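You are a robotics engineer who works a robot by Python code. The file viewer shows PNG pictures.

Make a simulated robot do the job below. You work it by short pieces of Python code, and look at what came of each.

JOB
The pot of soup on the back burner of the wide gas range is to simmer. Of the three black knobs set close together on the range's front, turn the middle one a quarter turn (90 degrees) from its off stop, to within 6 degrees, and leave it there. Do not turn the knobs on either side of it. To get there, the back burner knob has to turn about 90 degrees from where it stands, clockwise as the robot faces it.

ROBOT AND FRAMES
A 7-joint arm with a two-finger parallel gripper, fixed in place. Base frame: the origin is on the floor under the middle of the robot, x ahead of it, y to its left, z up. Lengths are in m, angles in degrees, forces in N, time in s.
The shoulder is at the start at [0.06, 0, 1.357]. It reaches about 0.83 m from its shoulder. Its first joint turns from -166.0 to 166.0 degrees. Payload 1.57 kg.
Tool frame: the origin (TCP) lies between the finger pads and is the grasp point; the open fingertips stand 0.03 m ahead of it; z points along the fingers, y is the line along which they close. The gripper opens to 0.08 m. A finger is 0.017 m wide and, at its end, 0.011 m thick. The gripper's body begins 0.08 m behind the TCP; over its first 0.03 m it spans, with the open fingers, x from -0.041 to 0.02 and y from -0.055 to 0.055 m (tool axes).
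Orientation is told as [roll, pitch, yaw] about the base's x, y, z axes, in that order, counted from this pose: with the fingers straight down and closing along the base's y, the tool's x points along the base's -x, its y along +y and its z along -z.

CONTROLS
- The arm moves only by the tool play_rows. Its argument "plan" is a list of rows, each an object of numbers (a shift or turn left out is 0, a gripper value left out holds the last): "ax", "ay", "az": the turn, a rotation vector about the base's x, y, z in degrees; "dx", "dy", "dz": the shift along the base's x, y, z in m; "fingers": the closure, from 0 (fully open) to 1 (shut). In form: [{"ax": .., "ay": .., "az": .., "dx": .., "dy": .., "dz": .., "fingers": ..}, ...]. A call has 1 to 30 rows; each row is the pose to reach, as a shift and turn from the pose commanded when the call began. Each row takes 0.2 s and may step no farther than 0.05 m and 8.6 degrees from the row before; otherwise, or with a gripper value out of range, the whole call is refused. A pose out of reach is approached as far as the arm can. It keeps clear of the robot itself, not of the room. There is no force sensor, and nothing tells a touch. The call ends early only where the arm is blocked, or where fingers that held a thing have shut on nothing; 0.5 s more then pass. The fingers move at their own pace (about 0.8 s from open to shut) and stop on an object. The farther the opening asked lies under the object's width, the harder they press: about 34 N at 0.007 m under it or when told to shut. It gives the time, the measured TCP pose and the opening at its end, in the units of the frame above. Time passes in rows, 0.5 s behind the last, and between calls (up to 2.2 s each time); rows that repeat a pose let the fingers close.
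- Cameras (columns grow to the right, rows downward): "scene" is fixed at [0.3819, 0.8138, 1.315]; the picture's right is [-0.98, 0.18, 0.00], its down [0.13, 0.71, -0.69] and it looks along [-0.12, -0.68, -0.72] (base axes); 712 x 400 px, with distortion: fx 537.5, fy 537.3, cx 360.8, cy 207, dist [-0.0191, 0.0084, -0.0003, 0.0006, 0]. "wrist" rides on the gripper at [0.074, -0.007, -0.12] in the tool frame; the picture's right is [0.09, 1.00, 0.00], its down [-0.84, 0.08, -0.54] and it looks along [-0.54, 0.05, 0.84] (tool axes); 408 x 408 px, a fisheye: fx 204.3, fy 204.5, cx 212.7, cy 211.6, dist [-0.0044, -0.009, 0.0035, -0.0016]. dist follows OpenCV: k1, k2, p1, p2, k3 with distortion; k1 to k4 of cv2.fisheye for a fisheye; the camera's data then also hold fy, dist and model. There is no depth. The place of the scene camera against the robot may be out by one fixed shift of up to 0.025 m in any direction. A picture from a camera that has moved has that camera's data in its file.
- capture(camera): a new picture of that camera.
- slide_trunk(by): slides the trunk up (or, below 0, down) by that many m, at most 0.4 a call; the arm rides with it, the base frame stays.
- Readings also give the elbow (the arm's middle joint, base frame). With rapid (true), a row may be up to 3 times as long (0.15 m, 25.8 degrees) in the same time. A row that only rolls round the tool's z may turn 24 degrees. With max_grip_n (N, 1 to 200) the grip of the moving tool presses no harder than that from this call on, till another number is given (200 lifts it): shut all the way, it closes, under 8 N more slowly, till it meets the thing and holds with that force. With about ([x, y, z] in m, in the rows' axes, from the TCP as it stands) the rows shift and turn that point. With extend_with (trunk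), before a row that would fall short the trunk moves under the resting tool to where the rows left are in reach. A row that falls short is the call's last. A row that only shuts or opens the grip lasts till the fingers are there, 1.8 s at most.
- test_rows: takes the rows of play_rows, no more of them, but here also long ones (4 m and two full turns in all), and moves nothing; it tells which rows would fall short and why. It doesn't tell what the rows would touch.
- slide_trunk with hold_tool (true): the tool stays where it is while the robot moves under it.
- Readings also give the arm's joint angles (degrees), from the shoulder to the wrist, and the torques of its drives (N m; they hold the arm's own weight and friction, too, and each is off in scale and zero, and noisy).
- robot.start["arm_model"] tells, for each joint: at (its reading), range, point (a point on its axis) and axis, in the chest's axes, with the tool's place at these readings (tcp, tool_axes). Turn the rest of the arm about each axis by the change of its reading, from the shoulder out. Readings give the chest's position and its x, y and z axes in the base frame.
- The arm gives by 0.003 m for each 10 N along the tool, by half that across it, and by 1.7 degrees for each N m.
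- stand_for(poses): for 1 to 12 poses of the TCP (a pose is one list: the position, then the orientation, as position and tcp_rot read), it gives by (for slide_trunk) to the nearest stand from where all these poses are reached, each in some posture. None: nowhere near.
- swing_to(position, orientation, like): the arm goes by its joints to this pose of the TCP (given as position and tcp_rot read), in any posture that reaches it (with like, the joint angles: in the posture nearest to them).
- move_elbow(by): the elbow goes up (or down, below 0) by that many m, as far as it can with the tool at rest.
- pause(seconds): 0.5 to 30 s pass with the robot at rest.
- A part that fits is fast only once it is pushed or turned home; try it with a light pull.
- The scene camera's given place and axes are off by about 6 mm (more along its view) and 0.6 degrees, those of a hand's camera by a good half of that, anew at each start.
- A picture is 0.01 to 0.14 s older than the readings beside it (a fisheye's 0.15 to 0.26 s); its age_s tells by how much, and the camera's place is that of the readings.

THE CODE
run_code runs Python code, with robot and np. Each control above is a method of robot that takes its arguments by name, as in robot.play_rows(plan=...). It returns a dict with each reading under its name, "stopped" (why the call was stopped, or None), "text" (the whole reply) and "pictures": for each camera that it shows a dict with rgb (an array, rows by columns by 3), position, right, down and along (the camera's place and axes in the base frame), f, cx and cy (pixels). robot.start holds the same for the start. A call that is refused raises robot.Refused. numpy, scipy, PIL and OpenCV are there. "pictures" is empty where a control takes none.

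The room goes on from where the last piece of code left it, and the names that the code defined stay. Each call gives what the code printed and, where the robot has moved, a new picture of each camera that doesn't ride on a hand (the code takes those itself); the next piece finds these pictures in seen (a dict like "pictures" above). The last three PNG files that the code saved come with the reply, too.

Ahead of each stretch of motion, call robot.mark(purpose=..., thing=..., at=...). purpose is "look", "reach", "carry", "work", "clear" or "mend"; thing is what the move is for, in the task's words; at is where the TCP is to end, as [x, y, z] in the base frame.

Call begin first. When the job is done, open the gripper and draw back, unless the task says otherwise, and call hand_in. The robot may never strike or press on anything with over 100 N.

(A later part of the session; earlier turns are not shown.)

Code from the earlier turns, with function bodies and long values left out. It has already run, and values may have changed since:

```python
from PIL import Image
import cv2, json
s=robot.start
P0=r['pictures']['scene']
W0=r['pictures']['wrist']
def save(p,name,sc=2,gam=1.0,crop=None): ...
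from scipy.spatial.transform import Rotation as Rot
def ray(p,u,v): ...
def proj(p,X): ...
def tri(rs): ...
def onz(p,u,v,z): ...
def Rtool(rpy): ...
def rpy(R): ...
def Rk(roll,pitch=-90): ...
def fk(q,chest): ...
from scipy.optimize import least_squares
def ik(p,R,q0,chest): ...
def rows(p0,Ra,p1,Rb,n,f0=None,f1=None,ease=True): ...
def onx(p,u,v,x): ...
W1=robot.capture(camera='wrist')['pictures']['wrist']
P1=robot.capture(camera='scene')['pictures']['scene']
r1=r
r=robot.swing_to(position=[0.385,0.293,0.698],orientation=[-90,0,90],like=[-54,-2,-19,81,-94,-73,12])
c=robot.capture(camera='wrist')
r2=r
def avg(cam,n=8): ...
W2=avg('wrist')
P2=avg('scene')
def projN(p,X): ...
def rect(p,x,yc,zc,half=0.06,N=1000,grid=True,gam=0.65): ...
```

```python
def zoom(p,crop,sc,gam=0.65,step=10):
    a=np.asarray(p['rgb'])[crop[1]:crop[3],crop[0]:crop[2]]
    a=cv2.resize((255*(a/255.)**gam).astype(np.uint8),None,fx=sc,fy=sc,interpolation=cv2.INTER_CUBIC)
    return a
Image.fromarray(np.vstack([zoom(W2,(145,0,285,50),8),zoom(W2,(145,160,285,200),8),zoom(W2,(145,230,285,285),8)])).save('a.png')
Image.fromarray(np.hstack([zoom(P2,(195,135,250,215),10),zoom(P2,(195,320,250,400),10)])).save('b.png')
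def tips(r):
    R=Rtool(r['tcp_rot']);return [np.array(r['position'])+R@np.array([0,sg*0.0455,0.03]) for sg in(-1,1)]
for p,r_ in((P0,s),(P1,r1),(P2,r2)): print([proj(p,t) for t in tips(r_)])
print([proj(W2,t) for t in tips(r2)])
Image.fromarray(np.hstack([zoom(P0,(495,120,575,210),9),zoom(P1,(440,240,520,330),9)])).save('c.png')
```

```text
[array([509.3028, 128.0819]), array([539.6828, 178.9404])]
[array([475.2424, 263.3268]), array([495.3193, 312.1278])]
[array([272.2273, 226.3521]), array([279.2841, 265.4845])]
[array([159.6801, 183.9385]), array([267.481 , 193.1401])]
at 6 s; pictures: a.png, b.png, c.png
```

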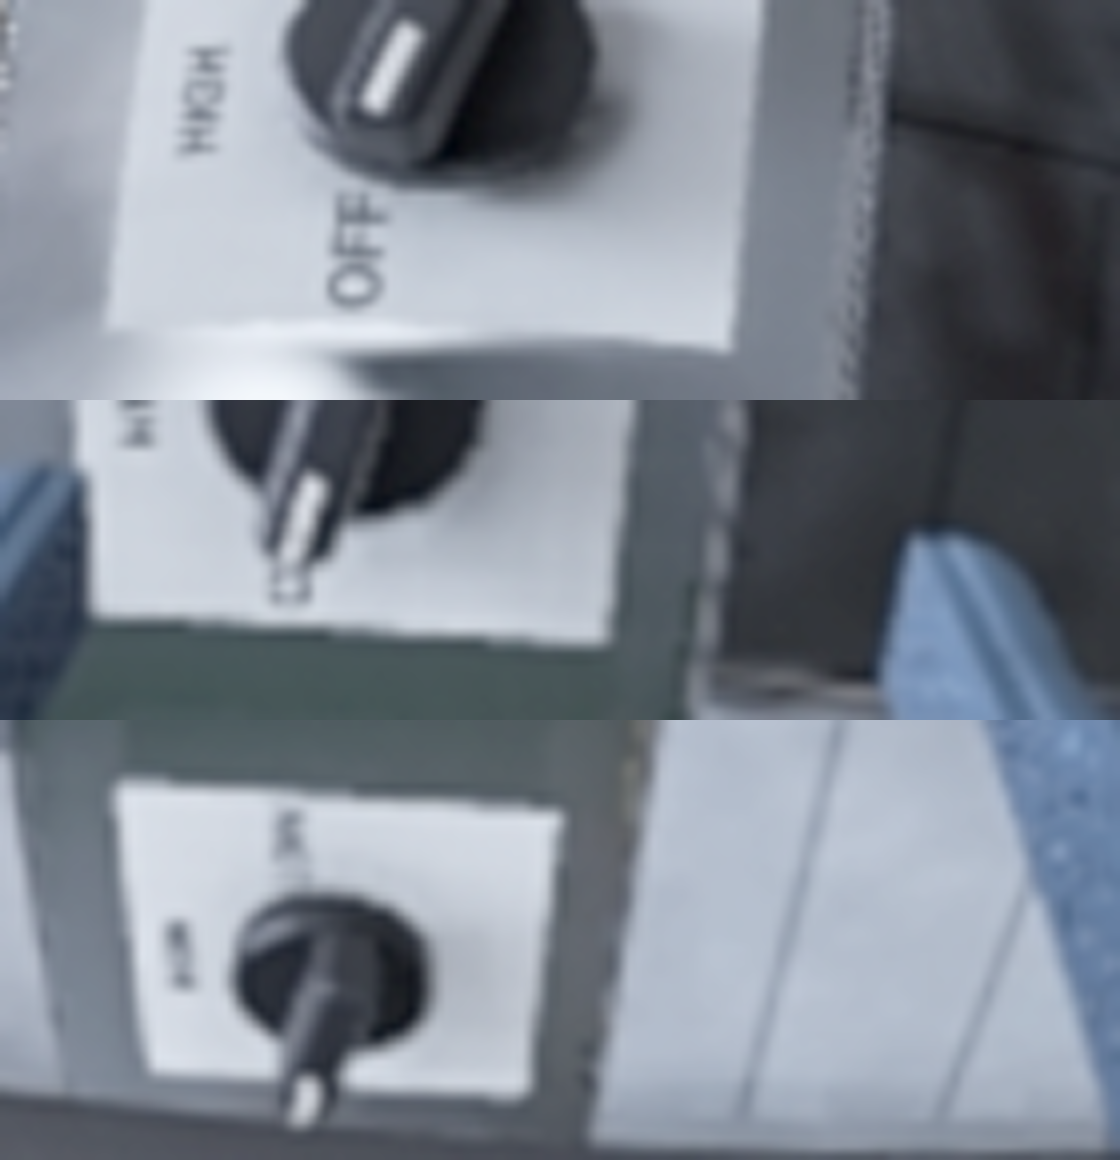

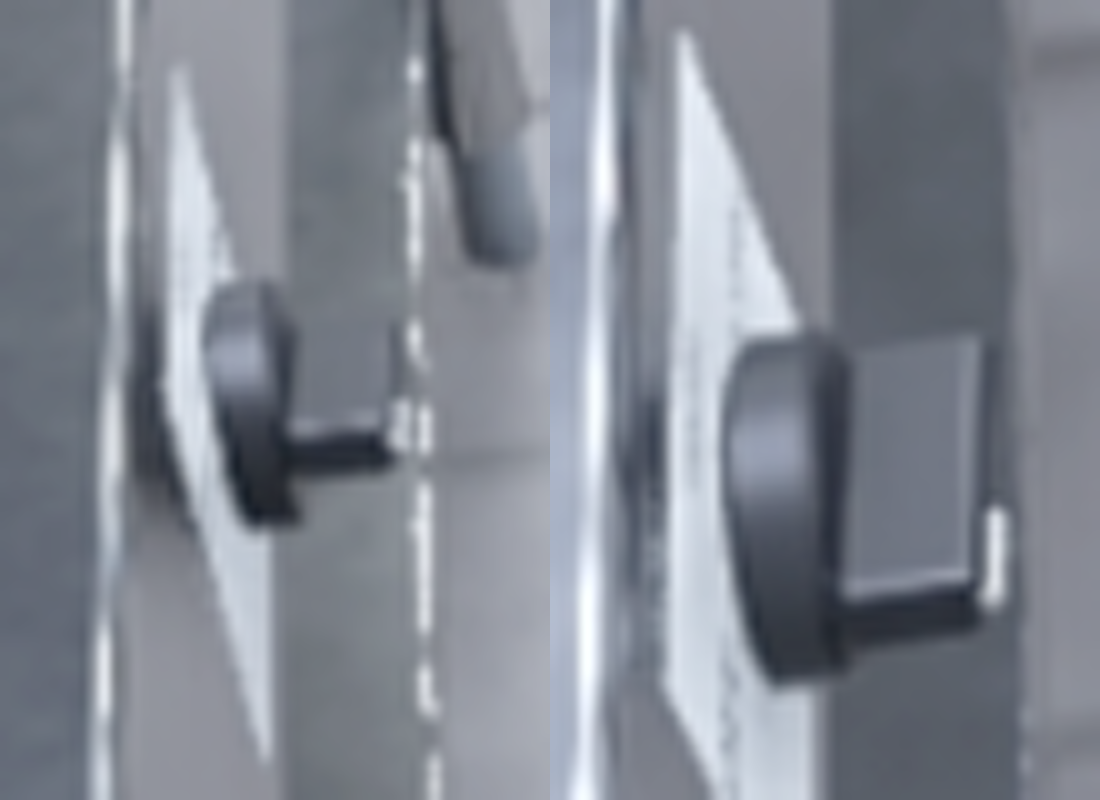

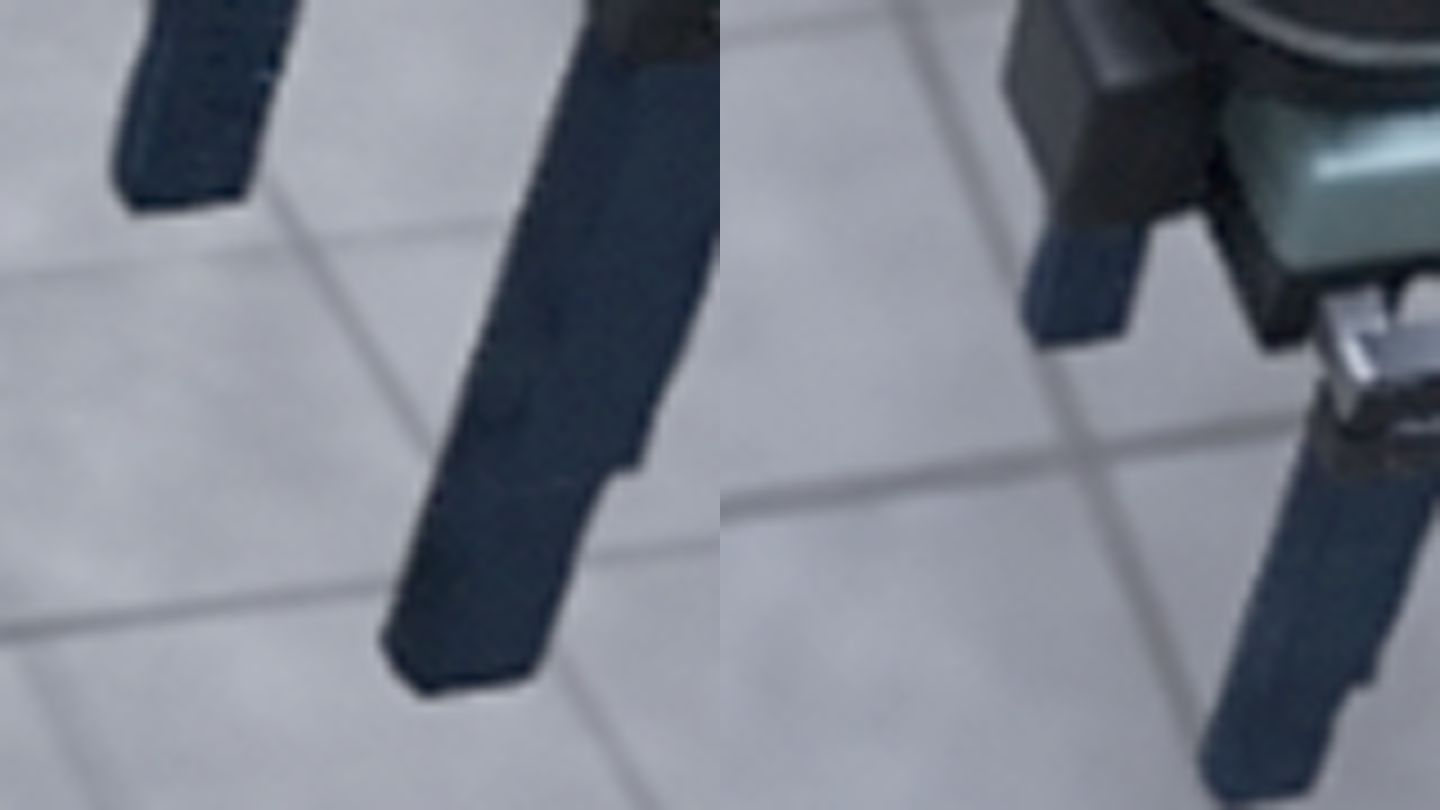

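```python
def px(c,sc,u,v): return np.array([c[0]+(u+.5)/sc-.5,c[1]+(v+.5)/sc-.5])
obs=[] # (cam pic, kind, data, pixel, sigma)
def pl(p,c,sc,L,sg=0.4):
    for k,sy,sz,u,v in L: obs.append((p,'plate',(k,sy,sz),px(c,sc,u,v),sg))
def ft(p,r,c,sc,L,sg=0.6):
    for sx,sy,out,u,v in L: obs.append((p,'tip',(r,sx,sy,out),px(c,sc,u,v),sg))
pl(W2,(145,110),12,[(0,-1,1,106,130),(0,-1,-1,1000,165),(0,1,1,135,922),(0,1,-1,915,970)])
pl(W2,(145,0),8,[(-1,1,1,105,330),(-1,1,-1,732,352)])
pl(W2,(145,230),8,[(1,-1,1,113,63),(1,-1,-1,563,92),(1,1,1,150,353),(1,1,-1,530,377)])
pl(W0,(90,240),6,[(0,-1,-1,392,172),(0,1,-1,572,187),(1,-1,-1,745,202),(1,1,-1,922,208),(-1,1,-1,213,142)],0.6)
pl(P2,(195,210),8,[(0,-1,1,122,70),(0,1,1,111,455),(0,1,-1,211,735)],1.0)
pl(P2,(195,135),10,[(-1,-1,1,174,55),(-1,1,1,165,400),(-1,1,-1,270,772)],1.0)
pl(P2,(195,320),10,[(1,-1,1,130,22),(1,1,1,117,690)],1.0)
ft(W2,r2,(145,160),8,[(1,1,0,910,133),(-1,1,0,880,272),(1,-1,0,80,68)])
ft(P0,s,(495,120),9,[(-1,-1,0,132,214),(1,-1,0,246,200),(-1,1,1,422,697),(1,1,1,535,678),(-1,1,0,380,642)],1)
ft(P1,r1,(440,240),9,[(-1,-1,0,318,350),(1,-1,0,405,336),(-1,1,1,502,806),(1,1,1,592,792),(-1,1,0,478,765)],1)
ft(P2,r2,(195,210),8,[(1,-1,1,626,186),(-1,-1,1,634,250),(-1,-1,0,638,282),(1,1,0,682,497),(-1,1,0,692,562),(-1,1,1,698,590)])
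# white pointer mark: (knob, end 0 inner / 1 outer)
def mk(p,c,sc,L,sg=0.6):
    for k,e,u,v in L: obs.append((p,'mark',(k,e),px(c,sc,u,v),sg))
mk(W2,(145,110),12,[(0,0,474,712),(0,1,432,852)]);mk(W2,(145,0),8,[(-1,0,409,24),(-1,1,372,110)]);mk(W2,(145,230),8,[(1,0,312,357),(1,1,301,404)])
mk(P2,(195,320),10,[(1,0,447,508),(1,1,442,606)]);mk(P2,(195,210),8,[(0,0,338,402),(0,1,334,455)])
names='wx wy wz wrx wry wrz sx sy sz srx sry srz X Y Z yaw tilt sp hw hh tipz tipw tipt mh m0 m1 ang'.split()
x0=np.array([0]*12+[0.5,0.295,0.72,0,0,0.176,0.044,0.044,0.03,0.0085,0.011,0.035,0.008,0.02,13])
sig=np.array([.003]*3+[.35]*3+[.015]*3+[.6]*3+[1,1,1,3,3,1,1,1,.002,.001,.002,1,1,1,100])
def cam(p,x):
    q=dict(p);A=np.array([p['right'],p['down'],p['along']]).T
    if p['model']=='fisheye': q['position']=p['position']+A@x[0:3];B=A@Rot.from_rotvec(x[3:6],degrees=True).as_matrix()
    else: q['position']=p['position']+x[6:9];B=A@Rot.from_rotvec(x[9:12],degrees=True).as_matrix()
    q['right'],q['down'],q['along']=B.T;return q
def pt3(kind,d,x):
    Rp=Rot.from_euler('yz',[x[16],x[15]],degrees=True).as_matrix()
    if kind=='plate': return x[12:15]+Rp@[0,d[0]*x[17]+d[1]*x[18],d[2]*x[19]]
    if kind=='mark':
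        a=np.radians(x[26]);m=x[24+d[1]];return x[12:15]+Rp@[-x[23],d[0]*x[17]+m*np.cos(a),m*np.sin(a)]
    r,sx,sy,o=d;return np.array(r['position'])+Rtool(r['tcp_rot'])@[sx*x[21],sy*(r['grip_width']/2+o*x[22]),x[20]]
def res(x): return np.r_[np.concatenate([(proj(cam(p,x),pt3(k,d,x))-u)/sg for p,k,d,u,sg in obs]),(x-x0)/sig]
def fit():
    f=least_squares(res,x0,x_scale=np.minimum(sig,np.where(sig==1,0.01,1)));sd=np.sqrt(np.diag(np.linalg.inv(f.jac.T@f.jac)))
    print('; '.join(f'{n} {v:.4f}±{e:.4f}' for n,v,e in zip(names,f.x,sd)));print(f.cost*2,len(obs)*2);return f
f=fit();print(f.fun[:2*len(obs)].round(1).reshape(-1,2).tolist())
```

```text
wx 0.0054±0.0006; wy 0.0033±0.0008; wz 0.0097±0.0008; wrx -0.3777±0.1356; wry 0.2420±0.1372; wrz 0.7648±0.1161; sx 0.0012±0.0028; sy -0.0155±0.0025; sz -0.0010±0.0014; srx 0.4904±0.1937; sry 0.1033±0.1841; srz -0.2611±0.0948; X 0.4969±0.0009; Y 0.2993±0.0004; Z 0.7200±0.0003; yaw -0.5241±0.1439; tilt 0.5594±0.3968; sp 0.1718±0.0006; hw 0.0414±0.0002; hh 0.0412±0.0002; tipz 0.0290±0.0008; tipw 0.0080±0.0002; tipt 0.0098±0.0006; mh 0.0291±0.0005; m0 0.0049±0.0004; m1 0.0190±0.0005; ang 14.0764±1.3573
223.2383244043379 104
[[-0.1, -3.8], [0.8, -1.7], [-1.8, -3.8], [-0.6, -2.8], [-1.8, 2.9], [1.5, 2.5], [1.8, 2.2], [-2.0, 3.6], [0.7, -1.9], [-2.2, -0.2], [0.6, -0.1], [-1.8, 0.2], [2.3, -0.6], [0.5, -0.6], [2.3, 2.4], [1.4, 0.5], [1.3, -1.5], [0.9, -0.3], [1.8, 2.2], [1.5, 1.8], [1.3, 1.9], [0.3, 2.0], [-0.3, 0.8], [0.3, 0.8], [0.4, 1.9], [0.6, 2.0], [0.6, 0.3], [0.7, 0.4], [-0.9, -0.7], [0.6, -0.4], [0.1, -0.9], [-0.5, 0.5], [-0.2, 0.6], [-0.8, -0.0], [-0.2, -0.2], [-0.5, -1.3], [-0.4, -1.7], [-0.7, -0.7], [-0.2, 0.2], [-0.9, -1.5], [-1.6, -1.0], [-1.7, -0.4], [0.1, -1.4], [0.1, -1.3], [0.7, -0.1], [-0.3, 0.8], [0.7, 1.5], [-0.4,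 0.1], [-0.5, 2.2], [-0.3, 1.4], [0.8, -0.7], [1.1, -1.6]]
at 6 s; pictures: none, as the robot has not moved
```

```python
names+='dsp wf wcx wcy wk1 sf'.split()
x0=np.r_[x0,[0]*6];sig0=sig.copy()
cam0=cam;pt30=pt3
def cam(p,x):
    q=cam0(p,x)
    if p['model']=='fisheye':
        q['f']=p['f']*(1+x[28]);q['fy']=p['fy']*(1+x[28]);q['cx']=p['cx']+x[29];q['cy']=p['cy']+x[30];q['dist']=p['dist']+np.array([x[31],0,0,0])
    else: q['f']=p['f']*(1+x[32]);q['fy']=p['fy']*(1+x[32])
    return q
def pt3(kind,d,x):
    X=pt30(kind,d,x)
    if kind!='tip' and d[0]!=0: X=X+[0,x[27],0]
    return X
for ex in ([.02,1e-5,1e-3,1e-3,1e-5,1e-5],[1e-6,.02,2,2,.02,.005],[.02,.005,1.01,1.01,.003,.005]):
    sig=np.r_[sig0,ex];f=fit();print(f.fun[:2*len(obs)].round(1).reshape(-1,2).tolist());print()
```

```text
wx 0.0058±0.0006; wy 0.0067±0.0008; wz 0.0064±0.0008; wrx 0.1720±0.1433; wry 0.1135±0.1375; wrz 0.7932±0.1137; sx -0.0068±0.0028; sy -0.0210±0.0025; sz -0.0001±0.0014; srx 0.1309±0.1946; sry -0.3217±0.1863; srz -0.3136±0.0951; X 0.4957±0.0009; Y 0.3002±0.0004; Z 0.7203±0.0003; yaw 0.1282±0.1530; tilt 0.2799±0.3992; sp 0.1725±0.0006; hw 0.0419±0.0002; hh 0.0417±0.0002; tipz 0.0268±0.0008; tipw 0.0079±0.0002; tipt 0.0097±0.0006; mh 0.0289±0.0005; m0 0.0054±0.0005; m1 0.0197±0.0005; ang 14.7679±1.3258; dsp -0.0047±0.0004; wf 0.0000±0.0000; wcx -0.0000±0.0010; wcy 0.0000±0.0010; wk1 -0.0000±0.0000; sf 0.0000±0.0000
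76.50470169819407 104
[[0.5, -1.3], [0.3, 0.4], [-1.7, -0.5], [-0.6, 0.0], [-0.1, 0.4], [0.7, -0.3], [0.8, -0.8], [-0.8, 0.4], [-0.2, -1.2], [-1.2, 0.3], [1.7, 0.5], [-0.3, 0.5], [0.8, -0.9], [-0.2, -1.2], [1.4, 3.0], [0.5, 0.8], [0.7, -0.1], [0.7, 1.2], [0.3, -0.3], [0.4, -0.2], [0.4, 0.2], [0.3, 0.3], [0.2, -0.1], [-0.9, -0.0], [-0.4, 0.4], [1.4, 1.5], [0.6, -0.3], [0.7, -0.1], [-1.0, -0.3], [0.4, -0.0], [0.0, -0.6], [-0.1, 0.4], [0.1, 0.6], [-0.7, 0.4], [-0.1, 0.3], [-0.3, -0.9], [0.1, -0.8], [-0.4, -0.1], [0.1, 0.8], [0.1, -1.0], [-0.7, -0.7], [-0.8, -0.2], [0.1, -0.1], [-0.1, 0.1], [1.1, -0.4], [-0.1, -0.1], [0.6, 0.7], [-0.7, -0.2], [-0.3, 0.4], [0.1, -0.3], [-0.2, 1.0], [0.1, 0.2]]

wx 0.0056±0.0006; wy 0.0053±0.0010; wz 0.0045±0.0018; wrx 0.1622±0.2961; wry 0.0892±0.2660; wrz 0.6543±0.1180; sx -0.0035±0.0030; sy -0.0173±0.0033; sz 0.0034±0.0027; srx 0.1382±0.2072; sry -0.1562±0.1894; srz -0.3770±0.0980; X 0.4954±0.0010; Y 0.2995±0.0005; Z 0.7202±0.0003; yaw -0.1419±0.1675; tilt 0.4202±0.4059; sp 0.1699±0.0007; hw 0.0412±0.0002; hh 0.0412±0.0002; tipz 0.0273±0.0009; tipw 0.0080±0.0002; tipt 0.0095±0.0006; mh 0.0284±0.0005; m0 0.0060±0.0005; m1 0.0197±0.0005; ang 13.7175±1.3190; dsp -0.0000±0.0000; wf 0.0081±0.0077; wcx -0.1558±0.9524; wcy -1.0145±1.1412; wk1 0.0279±0.0058; sf 0.0071±0.0046
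179.6712231540219 104
[[0.9, -3.4], [0.7, -0.4], [-0.9, -3.5], [-0.6, -2.3], [-2.5, 1.5], [1.4, 2.8], [1.7, 1.1], [-1.7, 2.6], [-0.2, -1.4], [-2.1, 0.3], [0.6, 0.1], [-1.7, 0.2], [1.8, -0.8], [0.3, -0.8], [2.4, 2.9], [1.1, 0.5], [1.3, -1.3], [0.9, -0.4], [1.0, 2.1], [1.0, 2.1], [0.8, 2.1], [0.7, 1.3], [0.5, -0.2], [-0.5, 0.7], [-0.3, 1.4], [2.2, 1.7], [0.8, -0.1], [1.1, 0.0], [-1.1, -0.4], [0.6, -0.1], [0.1, -0.5], [-0.2, 0.4], [0.2, 0.5], [-0.8, 0.2], [-0.1, 0.1], [-0.4, -1.0], [-0.1, -1.5], [-0.5, -0.5], [-0.0, 0.2], [-0.4, -1.7], [-1.2, -1.2], [-1.4, -0.8], [0.5, -0.0], [0.8, -0.6], [-0.1, -2.0], [-0.7, 0.1], [0.4, 1.4], [-0.6, 0.1], [-0.7, 1.9], [-0.3, 0.9], [-0.2, 0.1], [0.2, -0.8]]

wx 0.0058±0.0006; wy 0.0066±0.0009; wz 0.0061±0.0012; wrx 0.1274±0.2378; wry -0.0930±0.2239; wrz 0.7760±0.1162; sx -0.0065±0.0029; sy -0.0202±0.0032; sz 0.0006±0.0027; srx 0.1407±0.1999; sry -0.3186±0.1884; srz -0.3271±0.0968; X 0.4958±0.0010; Y 0.3004±0.0004; Z 0.7202±0.0003; yaw 0.1209±0.1626; tilt 0.2537±0.4010; sp 0.1726±0.0007; hw 0.0420±0.0002; hh 0.0417±0.0002; tipz 0.0268±0.0008; tipw 0.0079±0.0002; tipt 0.0097±0.0006; mh 0.0290±0.0005; m0 0.0053±0.0005; m1 0.0196±0.0005; ang 14.8100±1.3327; dsp -0.0047±0.0004; wf 0.0021±0.0042; wcx -0.8057±0.7169; wcy 0.0598±0.8048; wk1 -0.0016±0.0027; sf 0.0014±0.0046
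74.56250936533091 104
[[0.6, -1.3], [0.4, 0.4], [-1.6, -0.5], [-0.5, 0.0], [-0.3, 0.4], [0.5, -0.3], [0.8, -0.8], [-0.7, 0.4], [-0.4, -1.2], [-1.3, 0.4], [1.5, 0.4], [-0.4, 0.5], [0.7, -0.9], [-0.2, -1.1], [1.1, 2.9], [0.5, 0.8], [0.7, -0.1], [0.6, 1.2], [0.4, -0.3], [0.4, -0.2], [0.3, 0.2], [0.3, 0.3], [0.2, -0.0], [-0.8, -0.0], [-0.4, 0.4], [1.5, 1.5], [0.7, -0.3], [0.7, -0.1], [-1.1, -0.4], [0.4, -0.0], [-0.0, -0.6], [-0.1, 0.5], [0.1, 0.6], [-0.7, 0.5], [-0.1, 0.3], [-0.3, -0.8], [0.1, -0.9], [-0.4, -0.1], [0.1, 0.7], [0.1, -1.0], [-0.8, -0.8], [-0.9, -0.2], [0.3, -0.1], [0.0, 0.0], [1.0, -0.4], [-0.2, -0.1], [0.6, 0.7], [-0.7, -0.2], [-0.3, 0.3], [0.1, -0.3], [-0.2, 1.0], [0.1, 0.3]]
at 6 s; pictures: none, as the robot has not moved
```

```python
xf=f.x.copy()
pc=np.array([0.385,0.293,0.698]);pg=np.array([0.449,0.3002,0.7202])
robot.mark(purpose='reach',thing='middle knob (back burner)',at=pg.tolist())
sm=lambda u:(lambda v:3*v*v-2*v**3)(min(max(u,0),1))
plan=[];n=9
for i in range(1,n+1):
    a=sm(i/6);b=sm(i/n);d=pg-pc
    plan.append(dict(dx=float(d[0]*b),dy=float(d[1]*a),dz=float(d[2]*a),ax=14*a,fingers=0.68*min(1,i/6)))
r3=robot.play_rows(plan=plan);print(r3['text'])
W3=avg('wrist');P3=avg('scene')
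Image.fromarray(rect(cam(W3,xf),0.4675,0.3002,0.7202,half=0.04)).save('r.png')
save(W3,'w.png',8,0.6,(140,110,280,250))
save(P3,'s.png',12,0.6,(195,220,285,300))
```

```text
t: 8.4
position: [0.4494, 0.2996, 0.7199]
tcp_rot: [-90.3, -13.9, 90.0]
grip_width: 0.0251
joint angles: [-47.0, 3.6, -15.4, 78.9, -93.2, -62.5, 22.5]
joint torques: [-0.39, 5.31, 1.03, 4.7, -0.67, 0.03, -0.04]
elbow: [0.0875, 0.04, 0.7893]
joints allow a turn about the tool's z of: [150.0, -190.0]
trunk travel left (down, up): [-0.462, 0.528]
chest position: [0.0001, 0.0005, 1.086]
chest axes: [[1.0, 0.0, 0.0], [0.0, 1.0, 0.0], [0.0, 0.0, 1.0]]
at 8 s; pictures: scene, r.png, w.png, s.png
```

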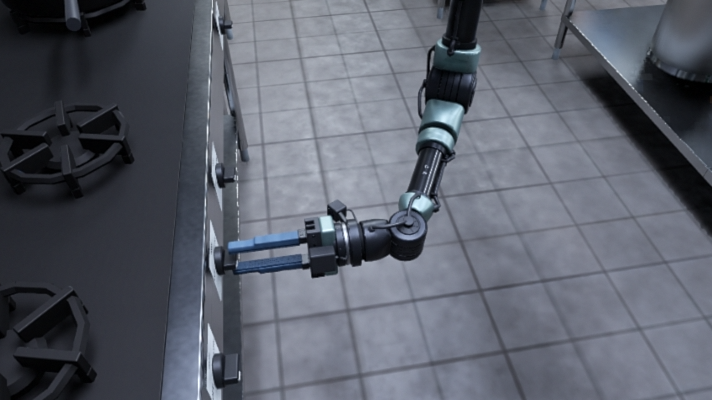

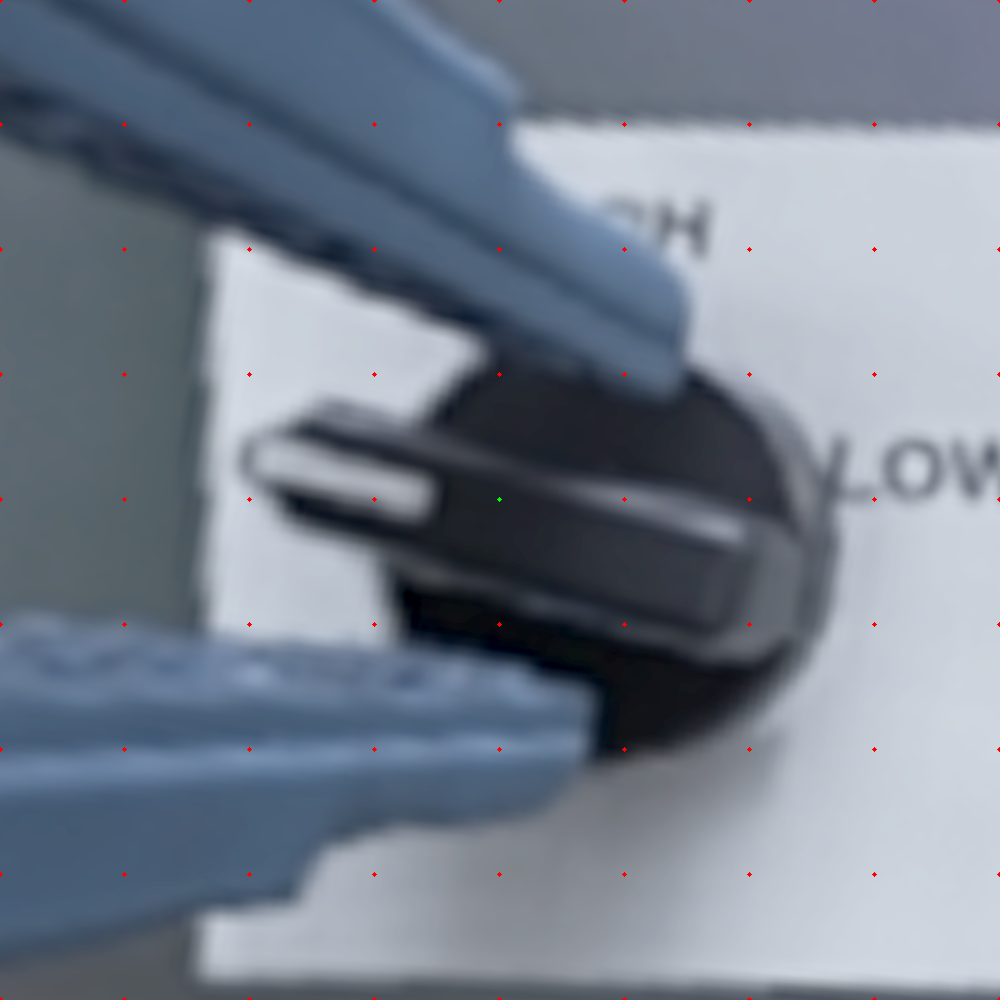

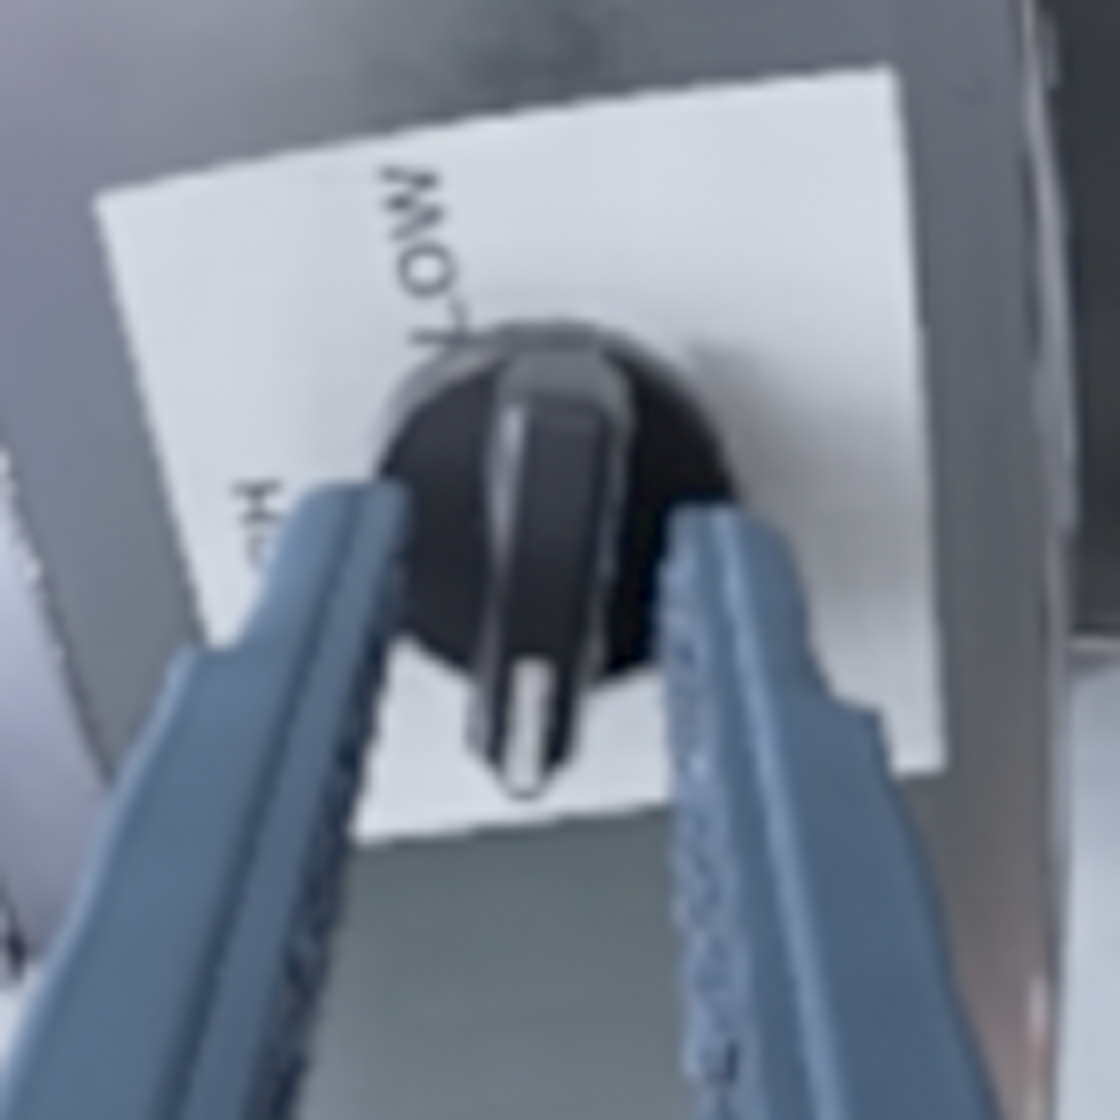

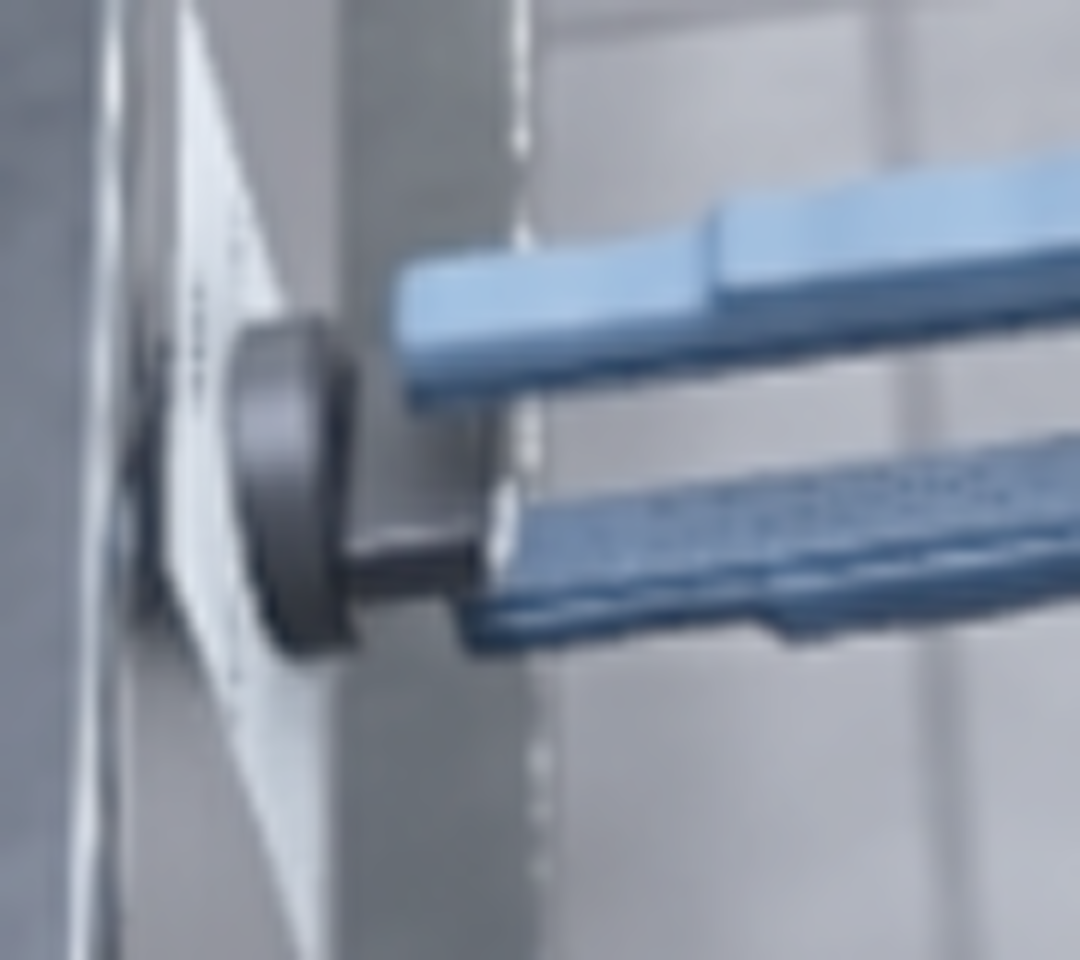

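```python
pl(W3,(140,110),8,[(0,-1,1,94,198),(0,-1,-1,897,64),(0,1,-1,945,770)])
mk(W3,(140,110),8,[(0,0,536,658),(0,1,522,794)])
ft(W3,r3,(140,110),8,[(1,-1,0,410,484),(1,1,0,672,505)])
ft(P3,r3,(195,220),12,[(1,-1,1,396,266),(-1,-1,1,398,352),(-1,-1,0,411,418),(-1,1,1,472,660),(-1,1,0,457,606)])
def pt3(kind,d,x):
    X=pt30(kind,d,x)
    if kind!='tip' and d[0]!=0: X=X+[0,x[27],0]
    return X
f=fit();print(f.fun[:2*len(obs)].round(1).reshape(-1,2).tolist());xf=f.x.copy()
Pc=cam(P3,xf);Wc=cam(W3,xf)
# overlay disc circles
def circ(x,rad,y=None,z=None):
    y=xf[13] if y is None else y;z=xf[14] if z is None else z
    return [[x,y+rad*np.cos(a),z+rad*np.sin(a)] for a in np.linspace(0,2*np.pi,60)]
def over(p,pc_,crop,sc,sets):
    a=zoom(p,crop,sc)
    for pts,col in sets:
        for X in pts:
            u=(proj(pc_,X)-crop[:2]+.5)*sc-.5;cv2.circle(a,(int(u[0]),int(u[1])),2,col,-1)
    return a
sets=[(circ(xf[12]-0.010,0.0195),(255,0,0)),(circ(xf[12]-0.001,0.0195),(0,255,0))]
Image.fromarray(over(P3,Pc,np.array((195,220,285,300)),12,sets)).save('s.png')
Image.fromarray(over(W3,Wc,np.array((170,140,250,220)),12,sets)).save('w.png')
Image.fromarray(over(W2,cam(W2,xf),np.array((145,110,235,200)),12,sets)).save('w2.png')
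```

```text
wx 0.0031±0.0004; wy 0.0058±0.0007; wz 0.0067±0.0011; wrx 0.0158±0.2307; wry 0.1901±0.2202; wrz 1.1313±0.0999; sx -0.0039±0.0028; sy -0.0166±0.0030; sz 0.0015±0.0027; srx 0.2927±0.1911; sry -0.2173±0.1852; srz -0.3715±0.0875; X 0.4971±0.0009; Y 0.3009±0.0003; Z 0.7192±0.0002; yaw 0.1222±0.1579; tilt 1.0568±0.3540; sp 0.1727±0.0006; hw 0.0420±0.0002; hh 0.0417±0.0002; tipz 0.0273±0.0008; tipw 0.0078±0.0002; tipt 0.0101±0.0004; mh 0.0291±0.0005; m0 0.0051±0.0004; m1 0.0198±0.0004; ang 15.5506±1.1018; dsp -0.0045±0.0004; wf 0.0035±0.0038; wcx -2.1034±0.6891; wcy -0.1840±0.7943; wk1 -0.0015±0.0027; sf 0.0028±0.0046
159.39594708385297 128
[[1.8, -1.2], [1.8, 0.7], [-0.5, -0.6], [0.7, 0.2], [0.5, 0.4], [1.6, -0.1], [1.7, -0.6], [0.1, 0.8], [0.2, -1.3], [-0.8, 0.4], [0.1, 0.6], [-1.7, 0.2], [-0.3, -1.5], [-1.4, -2.1], [-0.5, 3.5], [0.1, 1.5], [0.4, 0.4], [1.0, 1.6], [0.0, 0.6], [0.0, 0.7], [0.6, 1.0], [0.0, 0.8], [-0.1, 0.2], [0.8, -0.3], [1.2, -0.1], [2.5, 1.8], [0.7, 0.0], [0.6, 0.2], [-0.9, -0.3], [0.3, 0.1], [-0.0, -0.7], [-0.1, 0.5], [-0.0, 0.7], [-0.6, 0.5], [-0.1, 0.4], [-0.3, -1.0], [0.7, -1.6], [0.2, -0.9], [0.8, 0.2], [0.4, -1.3], [-0.4, -1.2], [-0.4, -0.4], [1.2, -0.3], [0.5, 0.3], [1.4, -0.8], [-0.2, -0.0], [1.0, 0.7], [-0.6, -0.1], [-0.2, 0.3], [0.1, -0.2], [-0.2, 1.3], [0.0, 0.6], [-3.5, 1.4], [-3.6, -0.3], [-0.1, 0.3], [-0.7, 0.6], [-0.7, -0.4], [-0.7, -0.7], [-0.6, -1.5], [0.9, 0.9], [-0.1, -0.2], [0.1, 0.4], [-1.5, -0.2], [-1.4, -2.0]]
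at 8 s; pictures: s.png, w.png, w2.png
```

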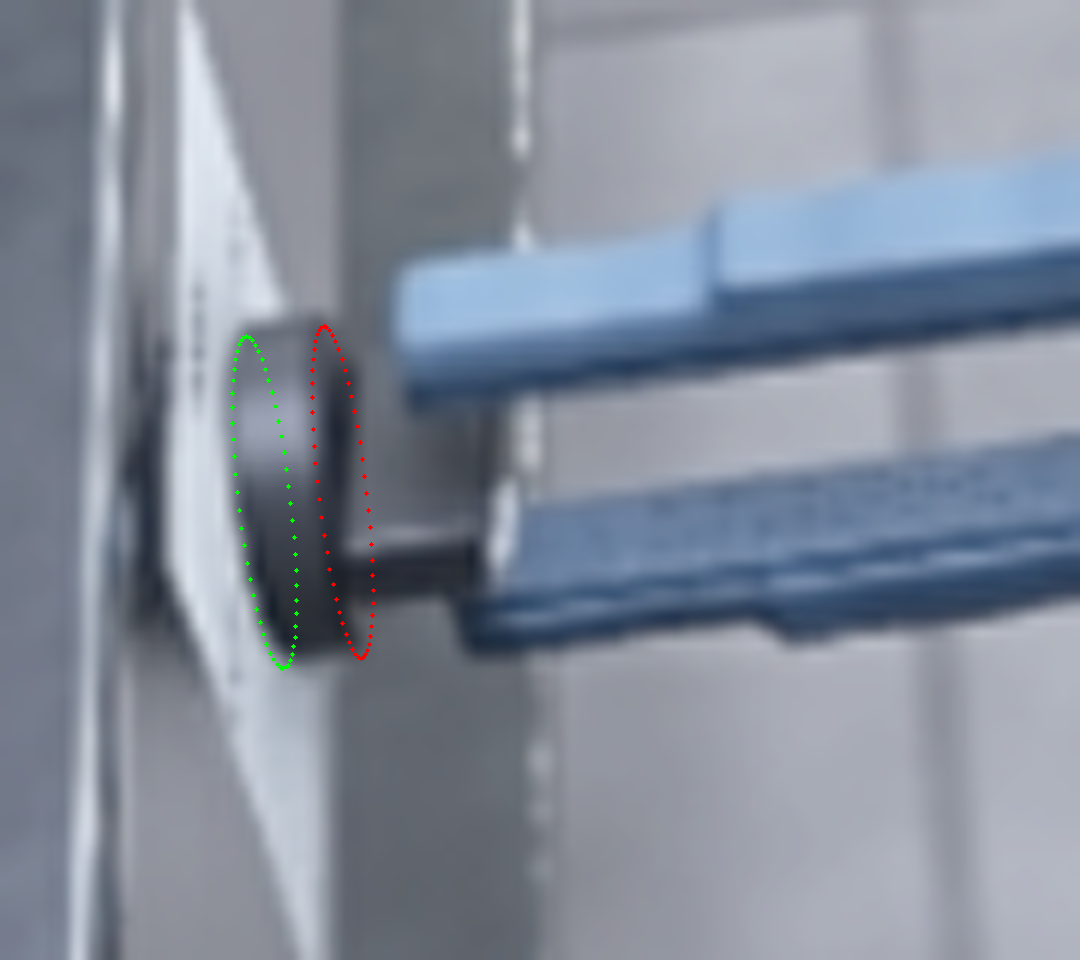

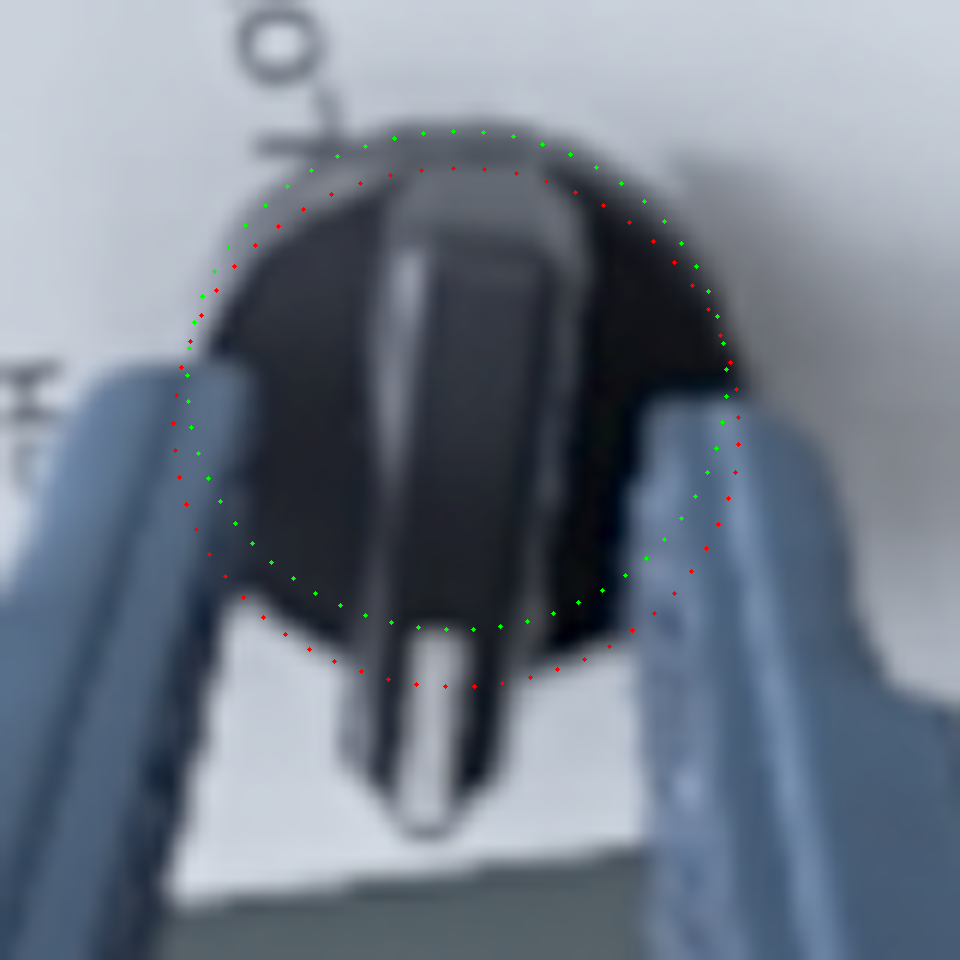

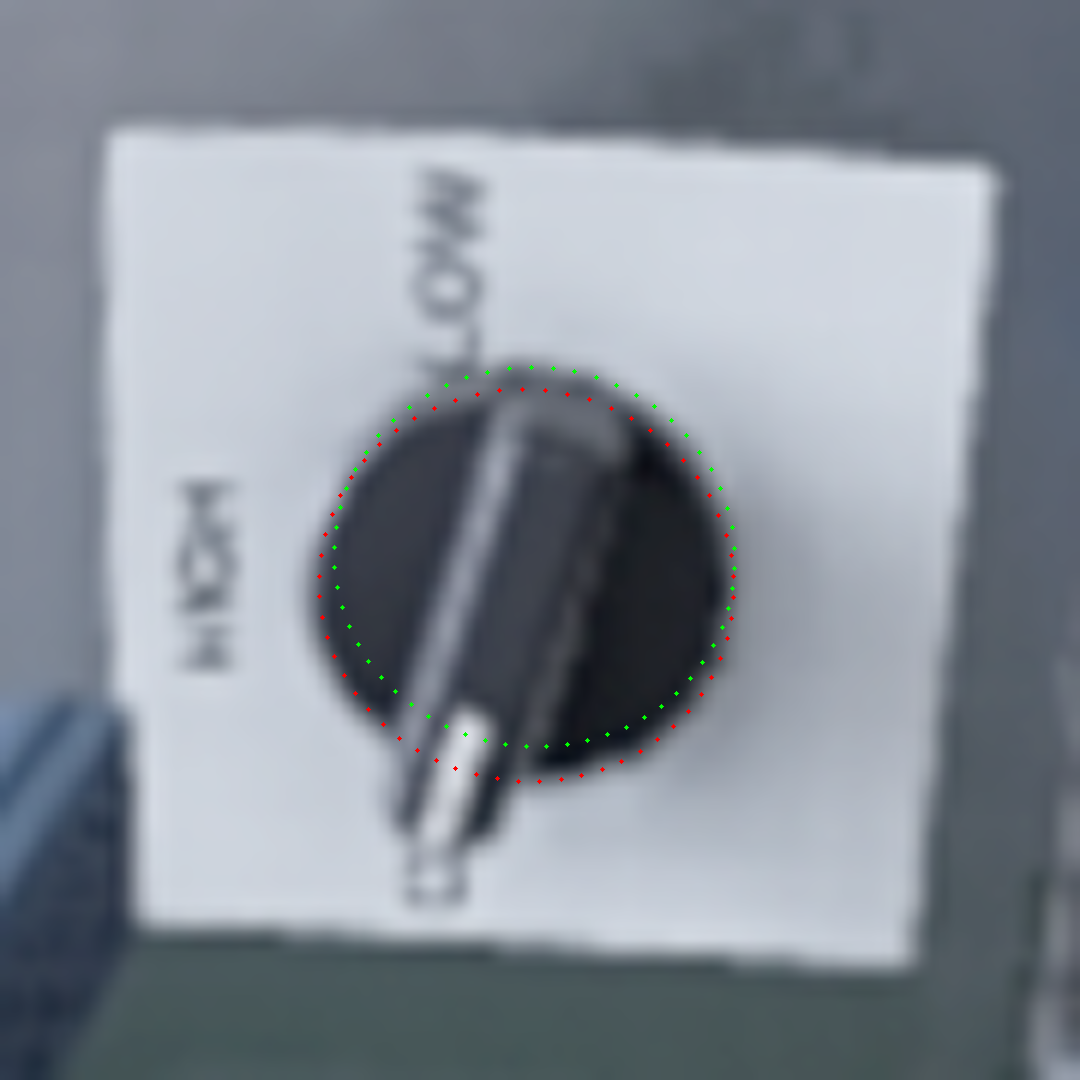

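```python
robot.mark(purpose='reach',thing='middle knob (back burner)',at=[0.456,0.301,0.719])
d=dict(dx=0.007,dy=0.0008,dz=-0.0012,ax=0.3)
r4=robot.play_rows(plan=[{k:v*0.6 for k,v in d.items()},d,dict(d,fingers=1.0)]);print(r4['text'])
W4=avg('wrist');P4=avg('scene')
Image.fromarray(rect(cam(W4,xf),0.468,0.3008,0.719,half=0.05)).save('r.png')
save(W4,'w.png',8,0.6,(140,110,280,250))
save(P4,'s.png',12,0.6,(195,220,285,300))
```

```text
t: 9.9
position: [0.4562, 0.3025, 0.7189]
tcp_rot: [-90.1, -14.9, 89.8]
grip_width: 0.0118
joint angles: [-46.6, 4.6, -15.1, 77.7, -93.1, -61.8, 23.8]
joint torques: [-0.83, 5.01, 1.02, 4.09, -0.45, 0.51, -0.34]
elbow: [0.0923, 0.0462, 0.7914]
joints allow a turn about the tool's z of: [150.0, -190.0]
trunk travel left (down, up): [-0.462, 0.528]
chest position: [-0.0002, 0.0002, 1.086]
chest axes: [[1.0, 0.0, 0.0003], [0.0, 1.0, 0.0003], [-0.0003, -0.0003, 1.0]]
at 10 s; pictures: scene, r.png, w.png, s.png
```

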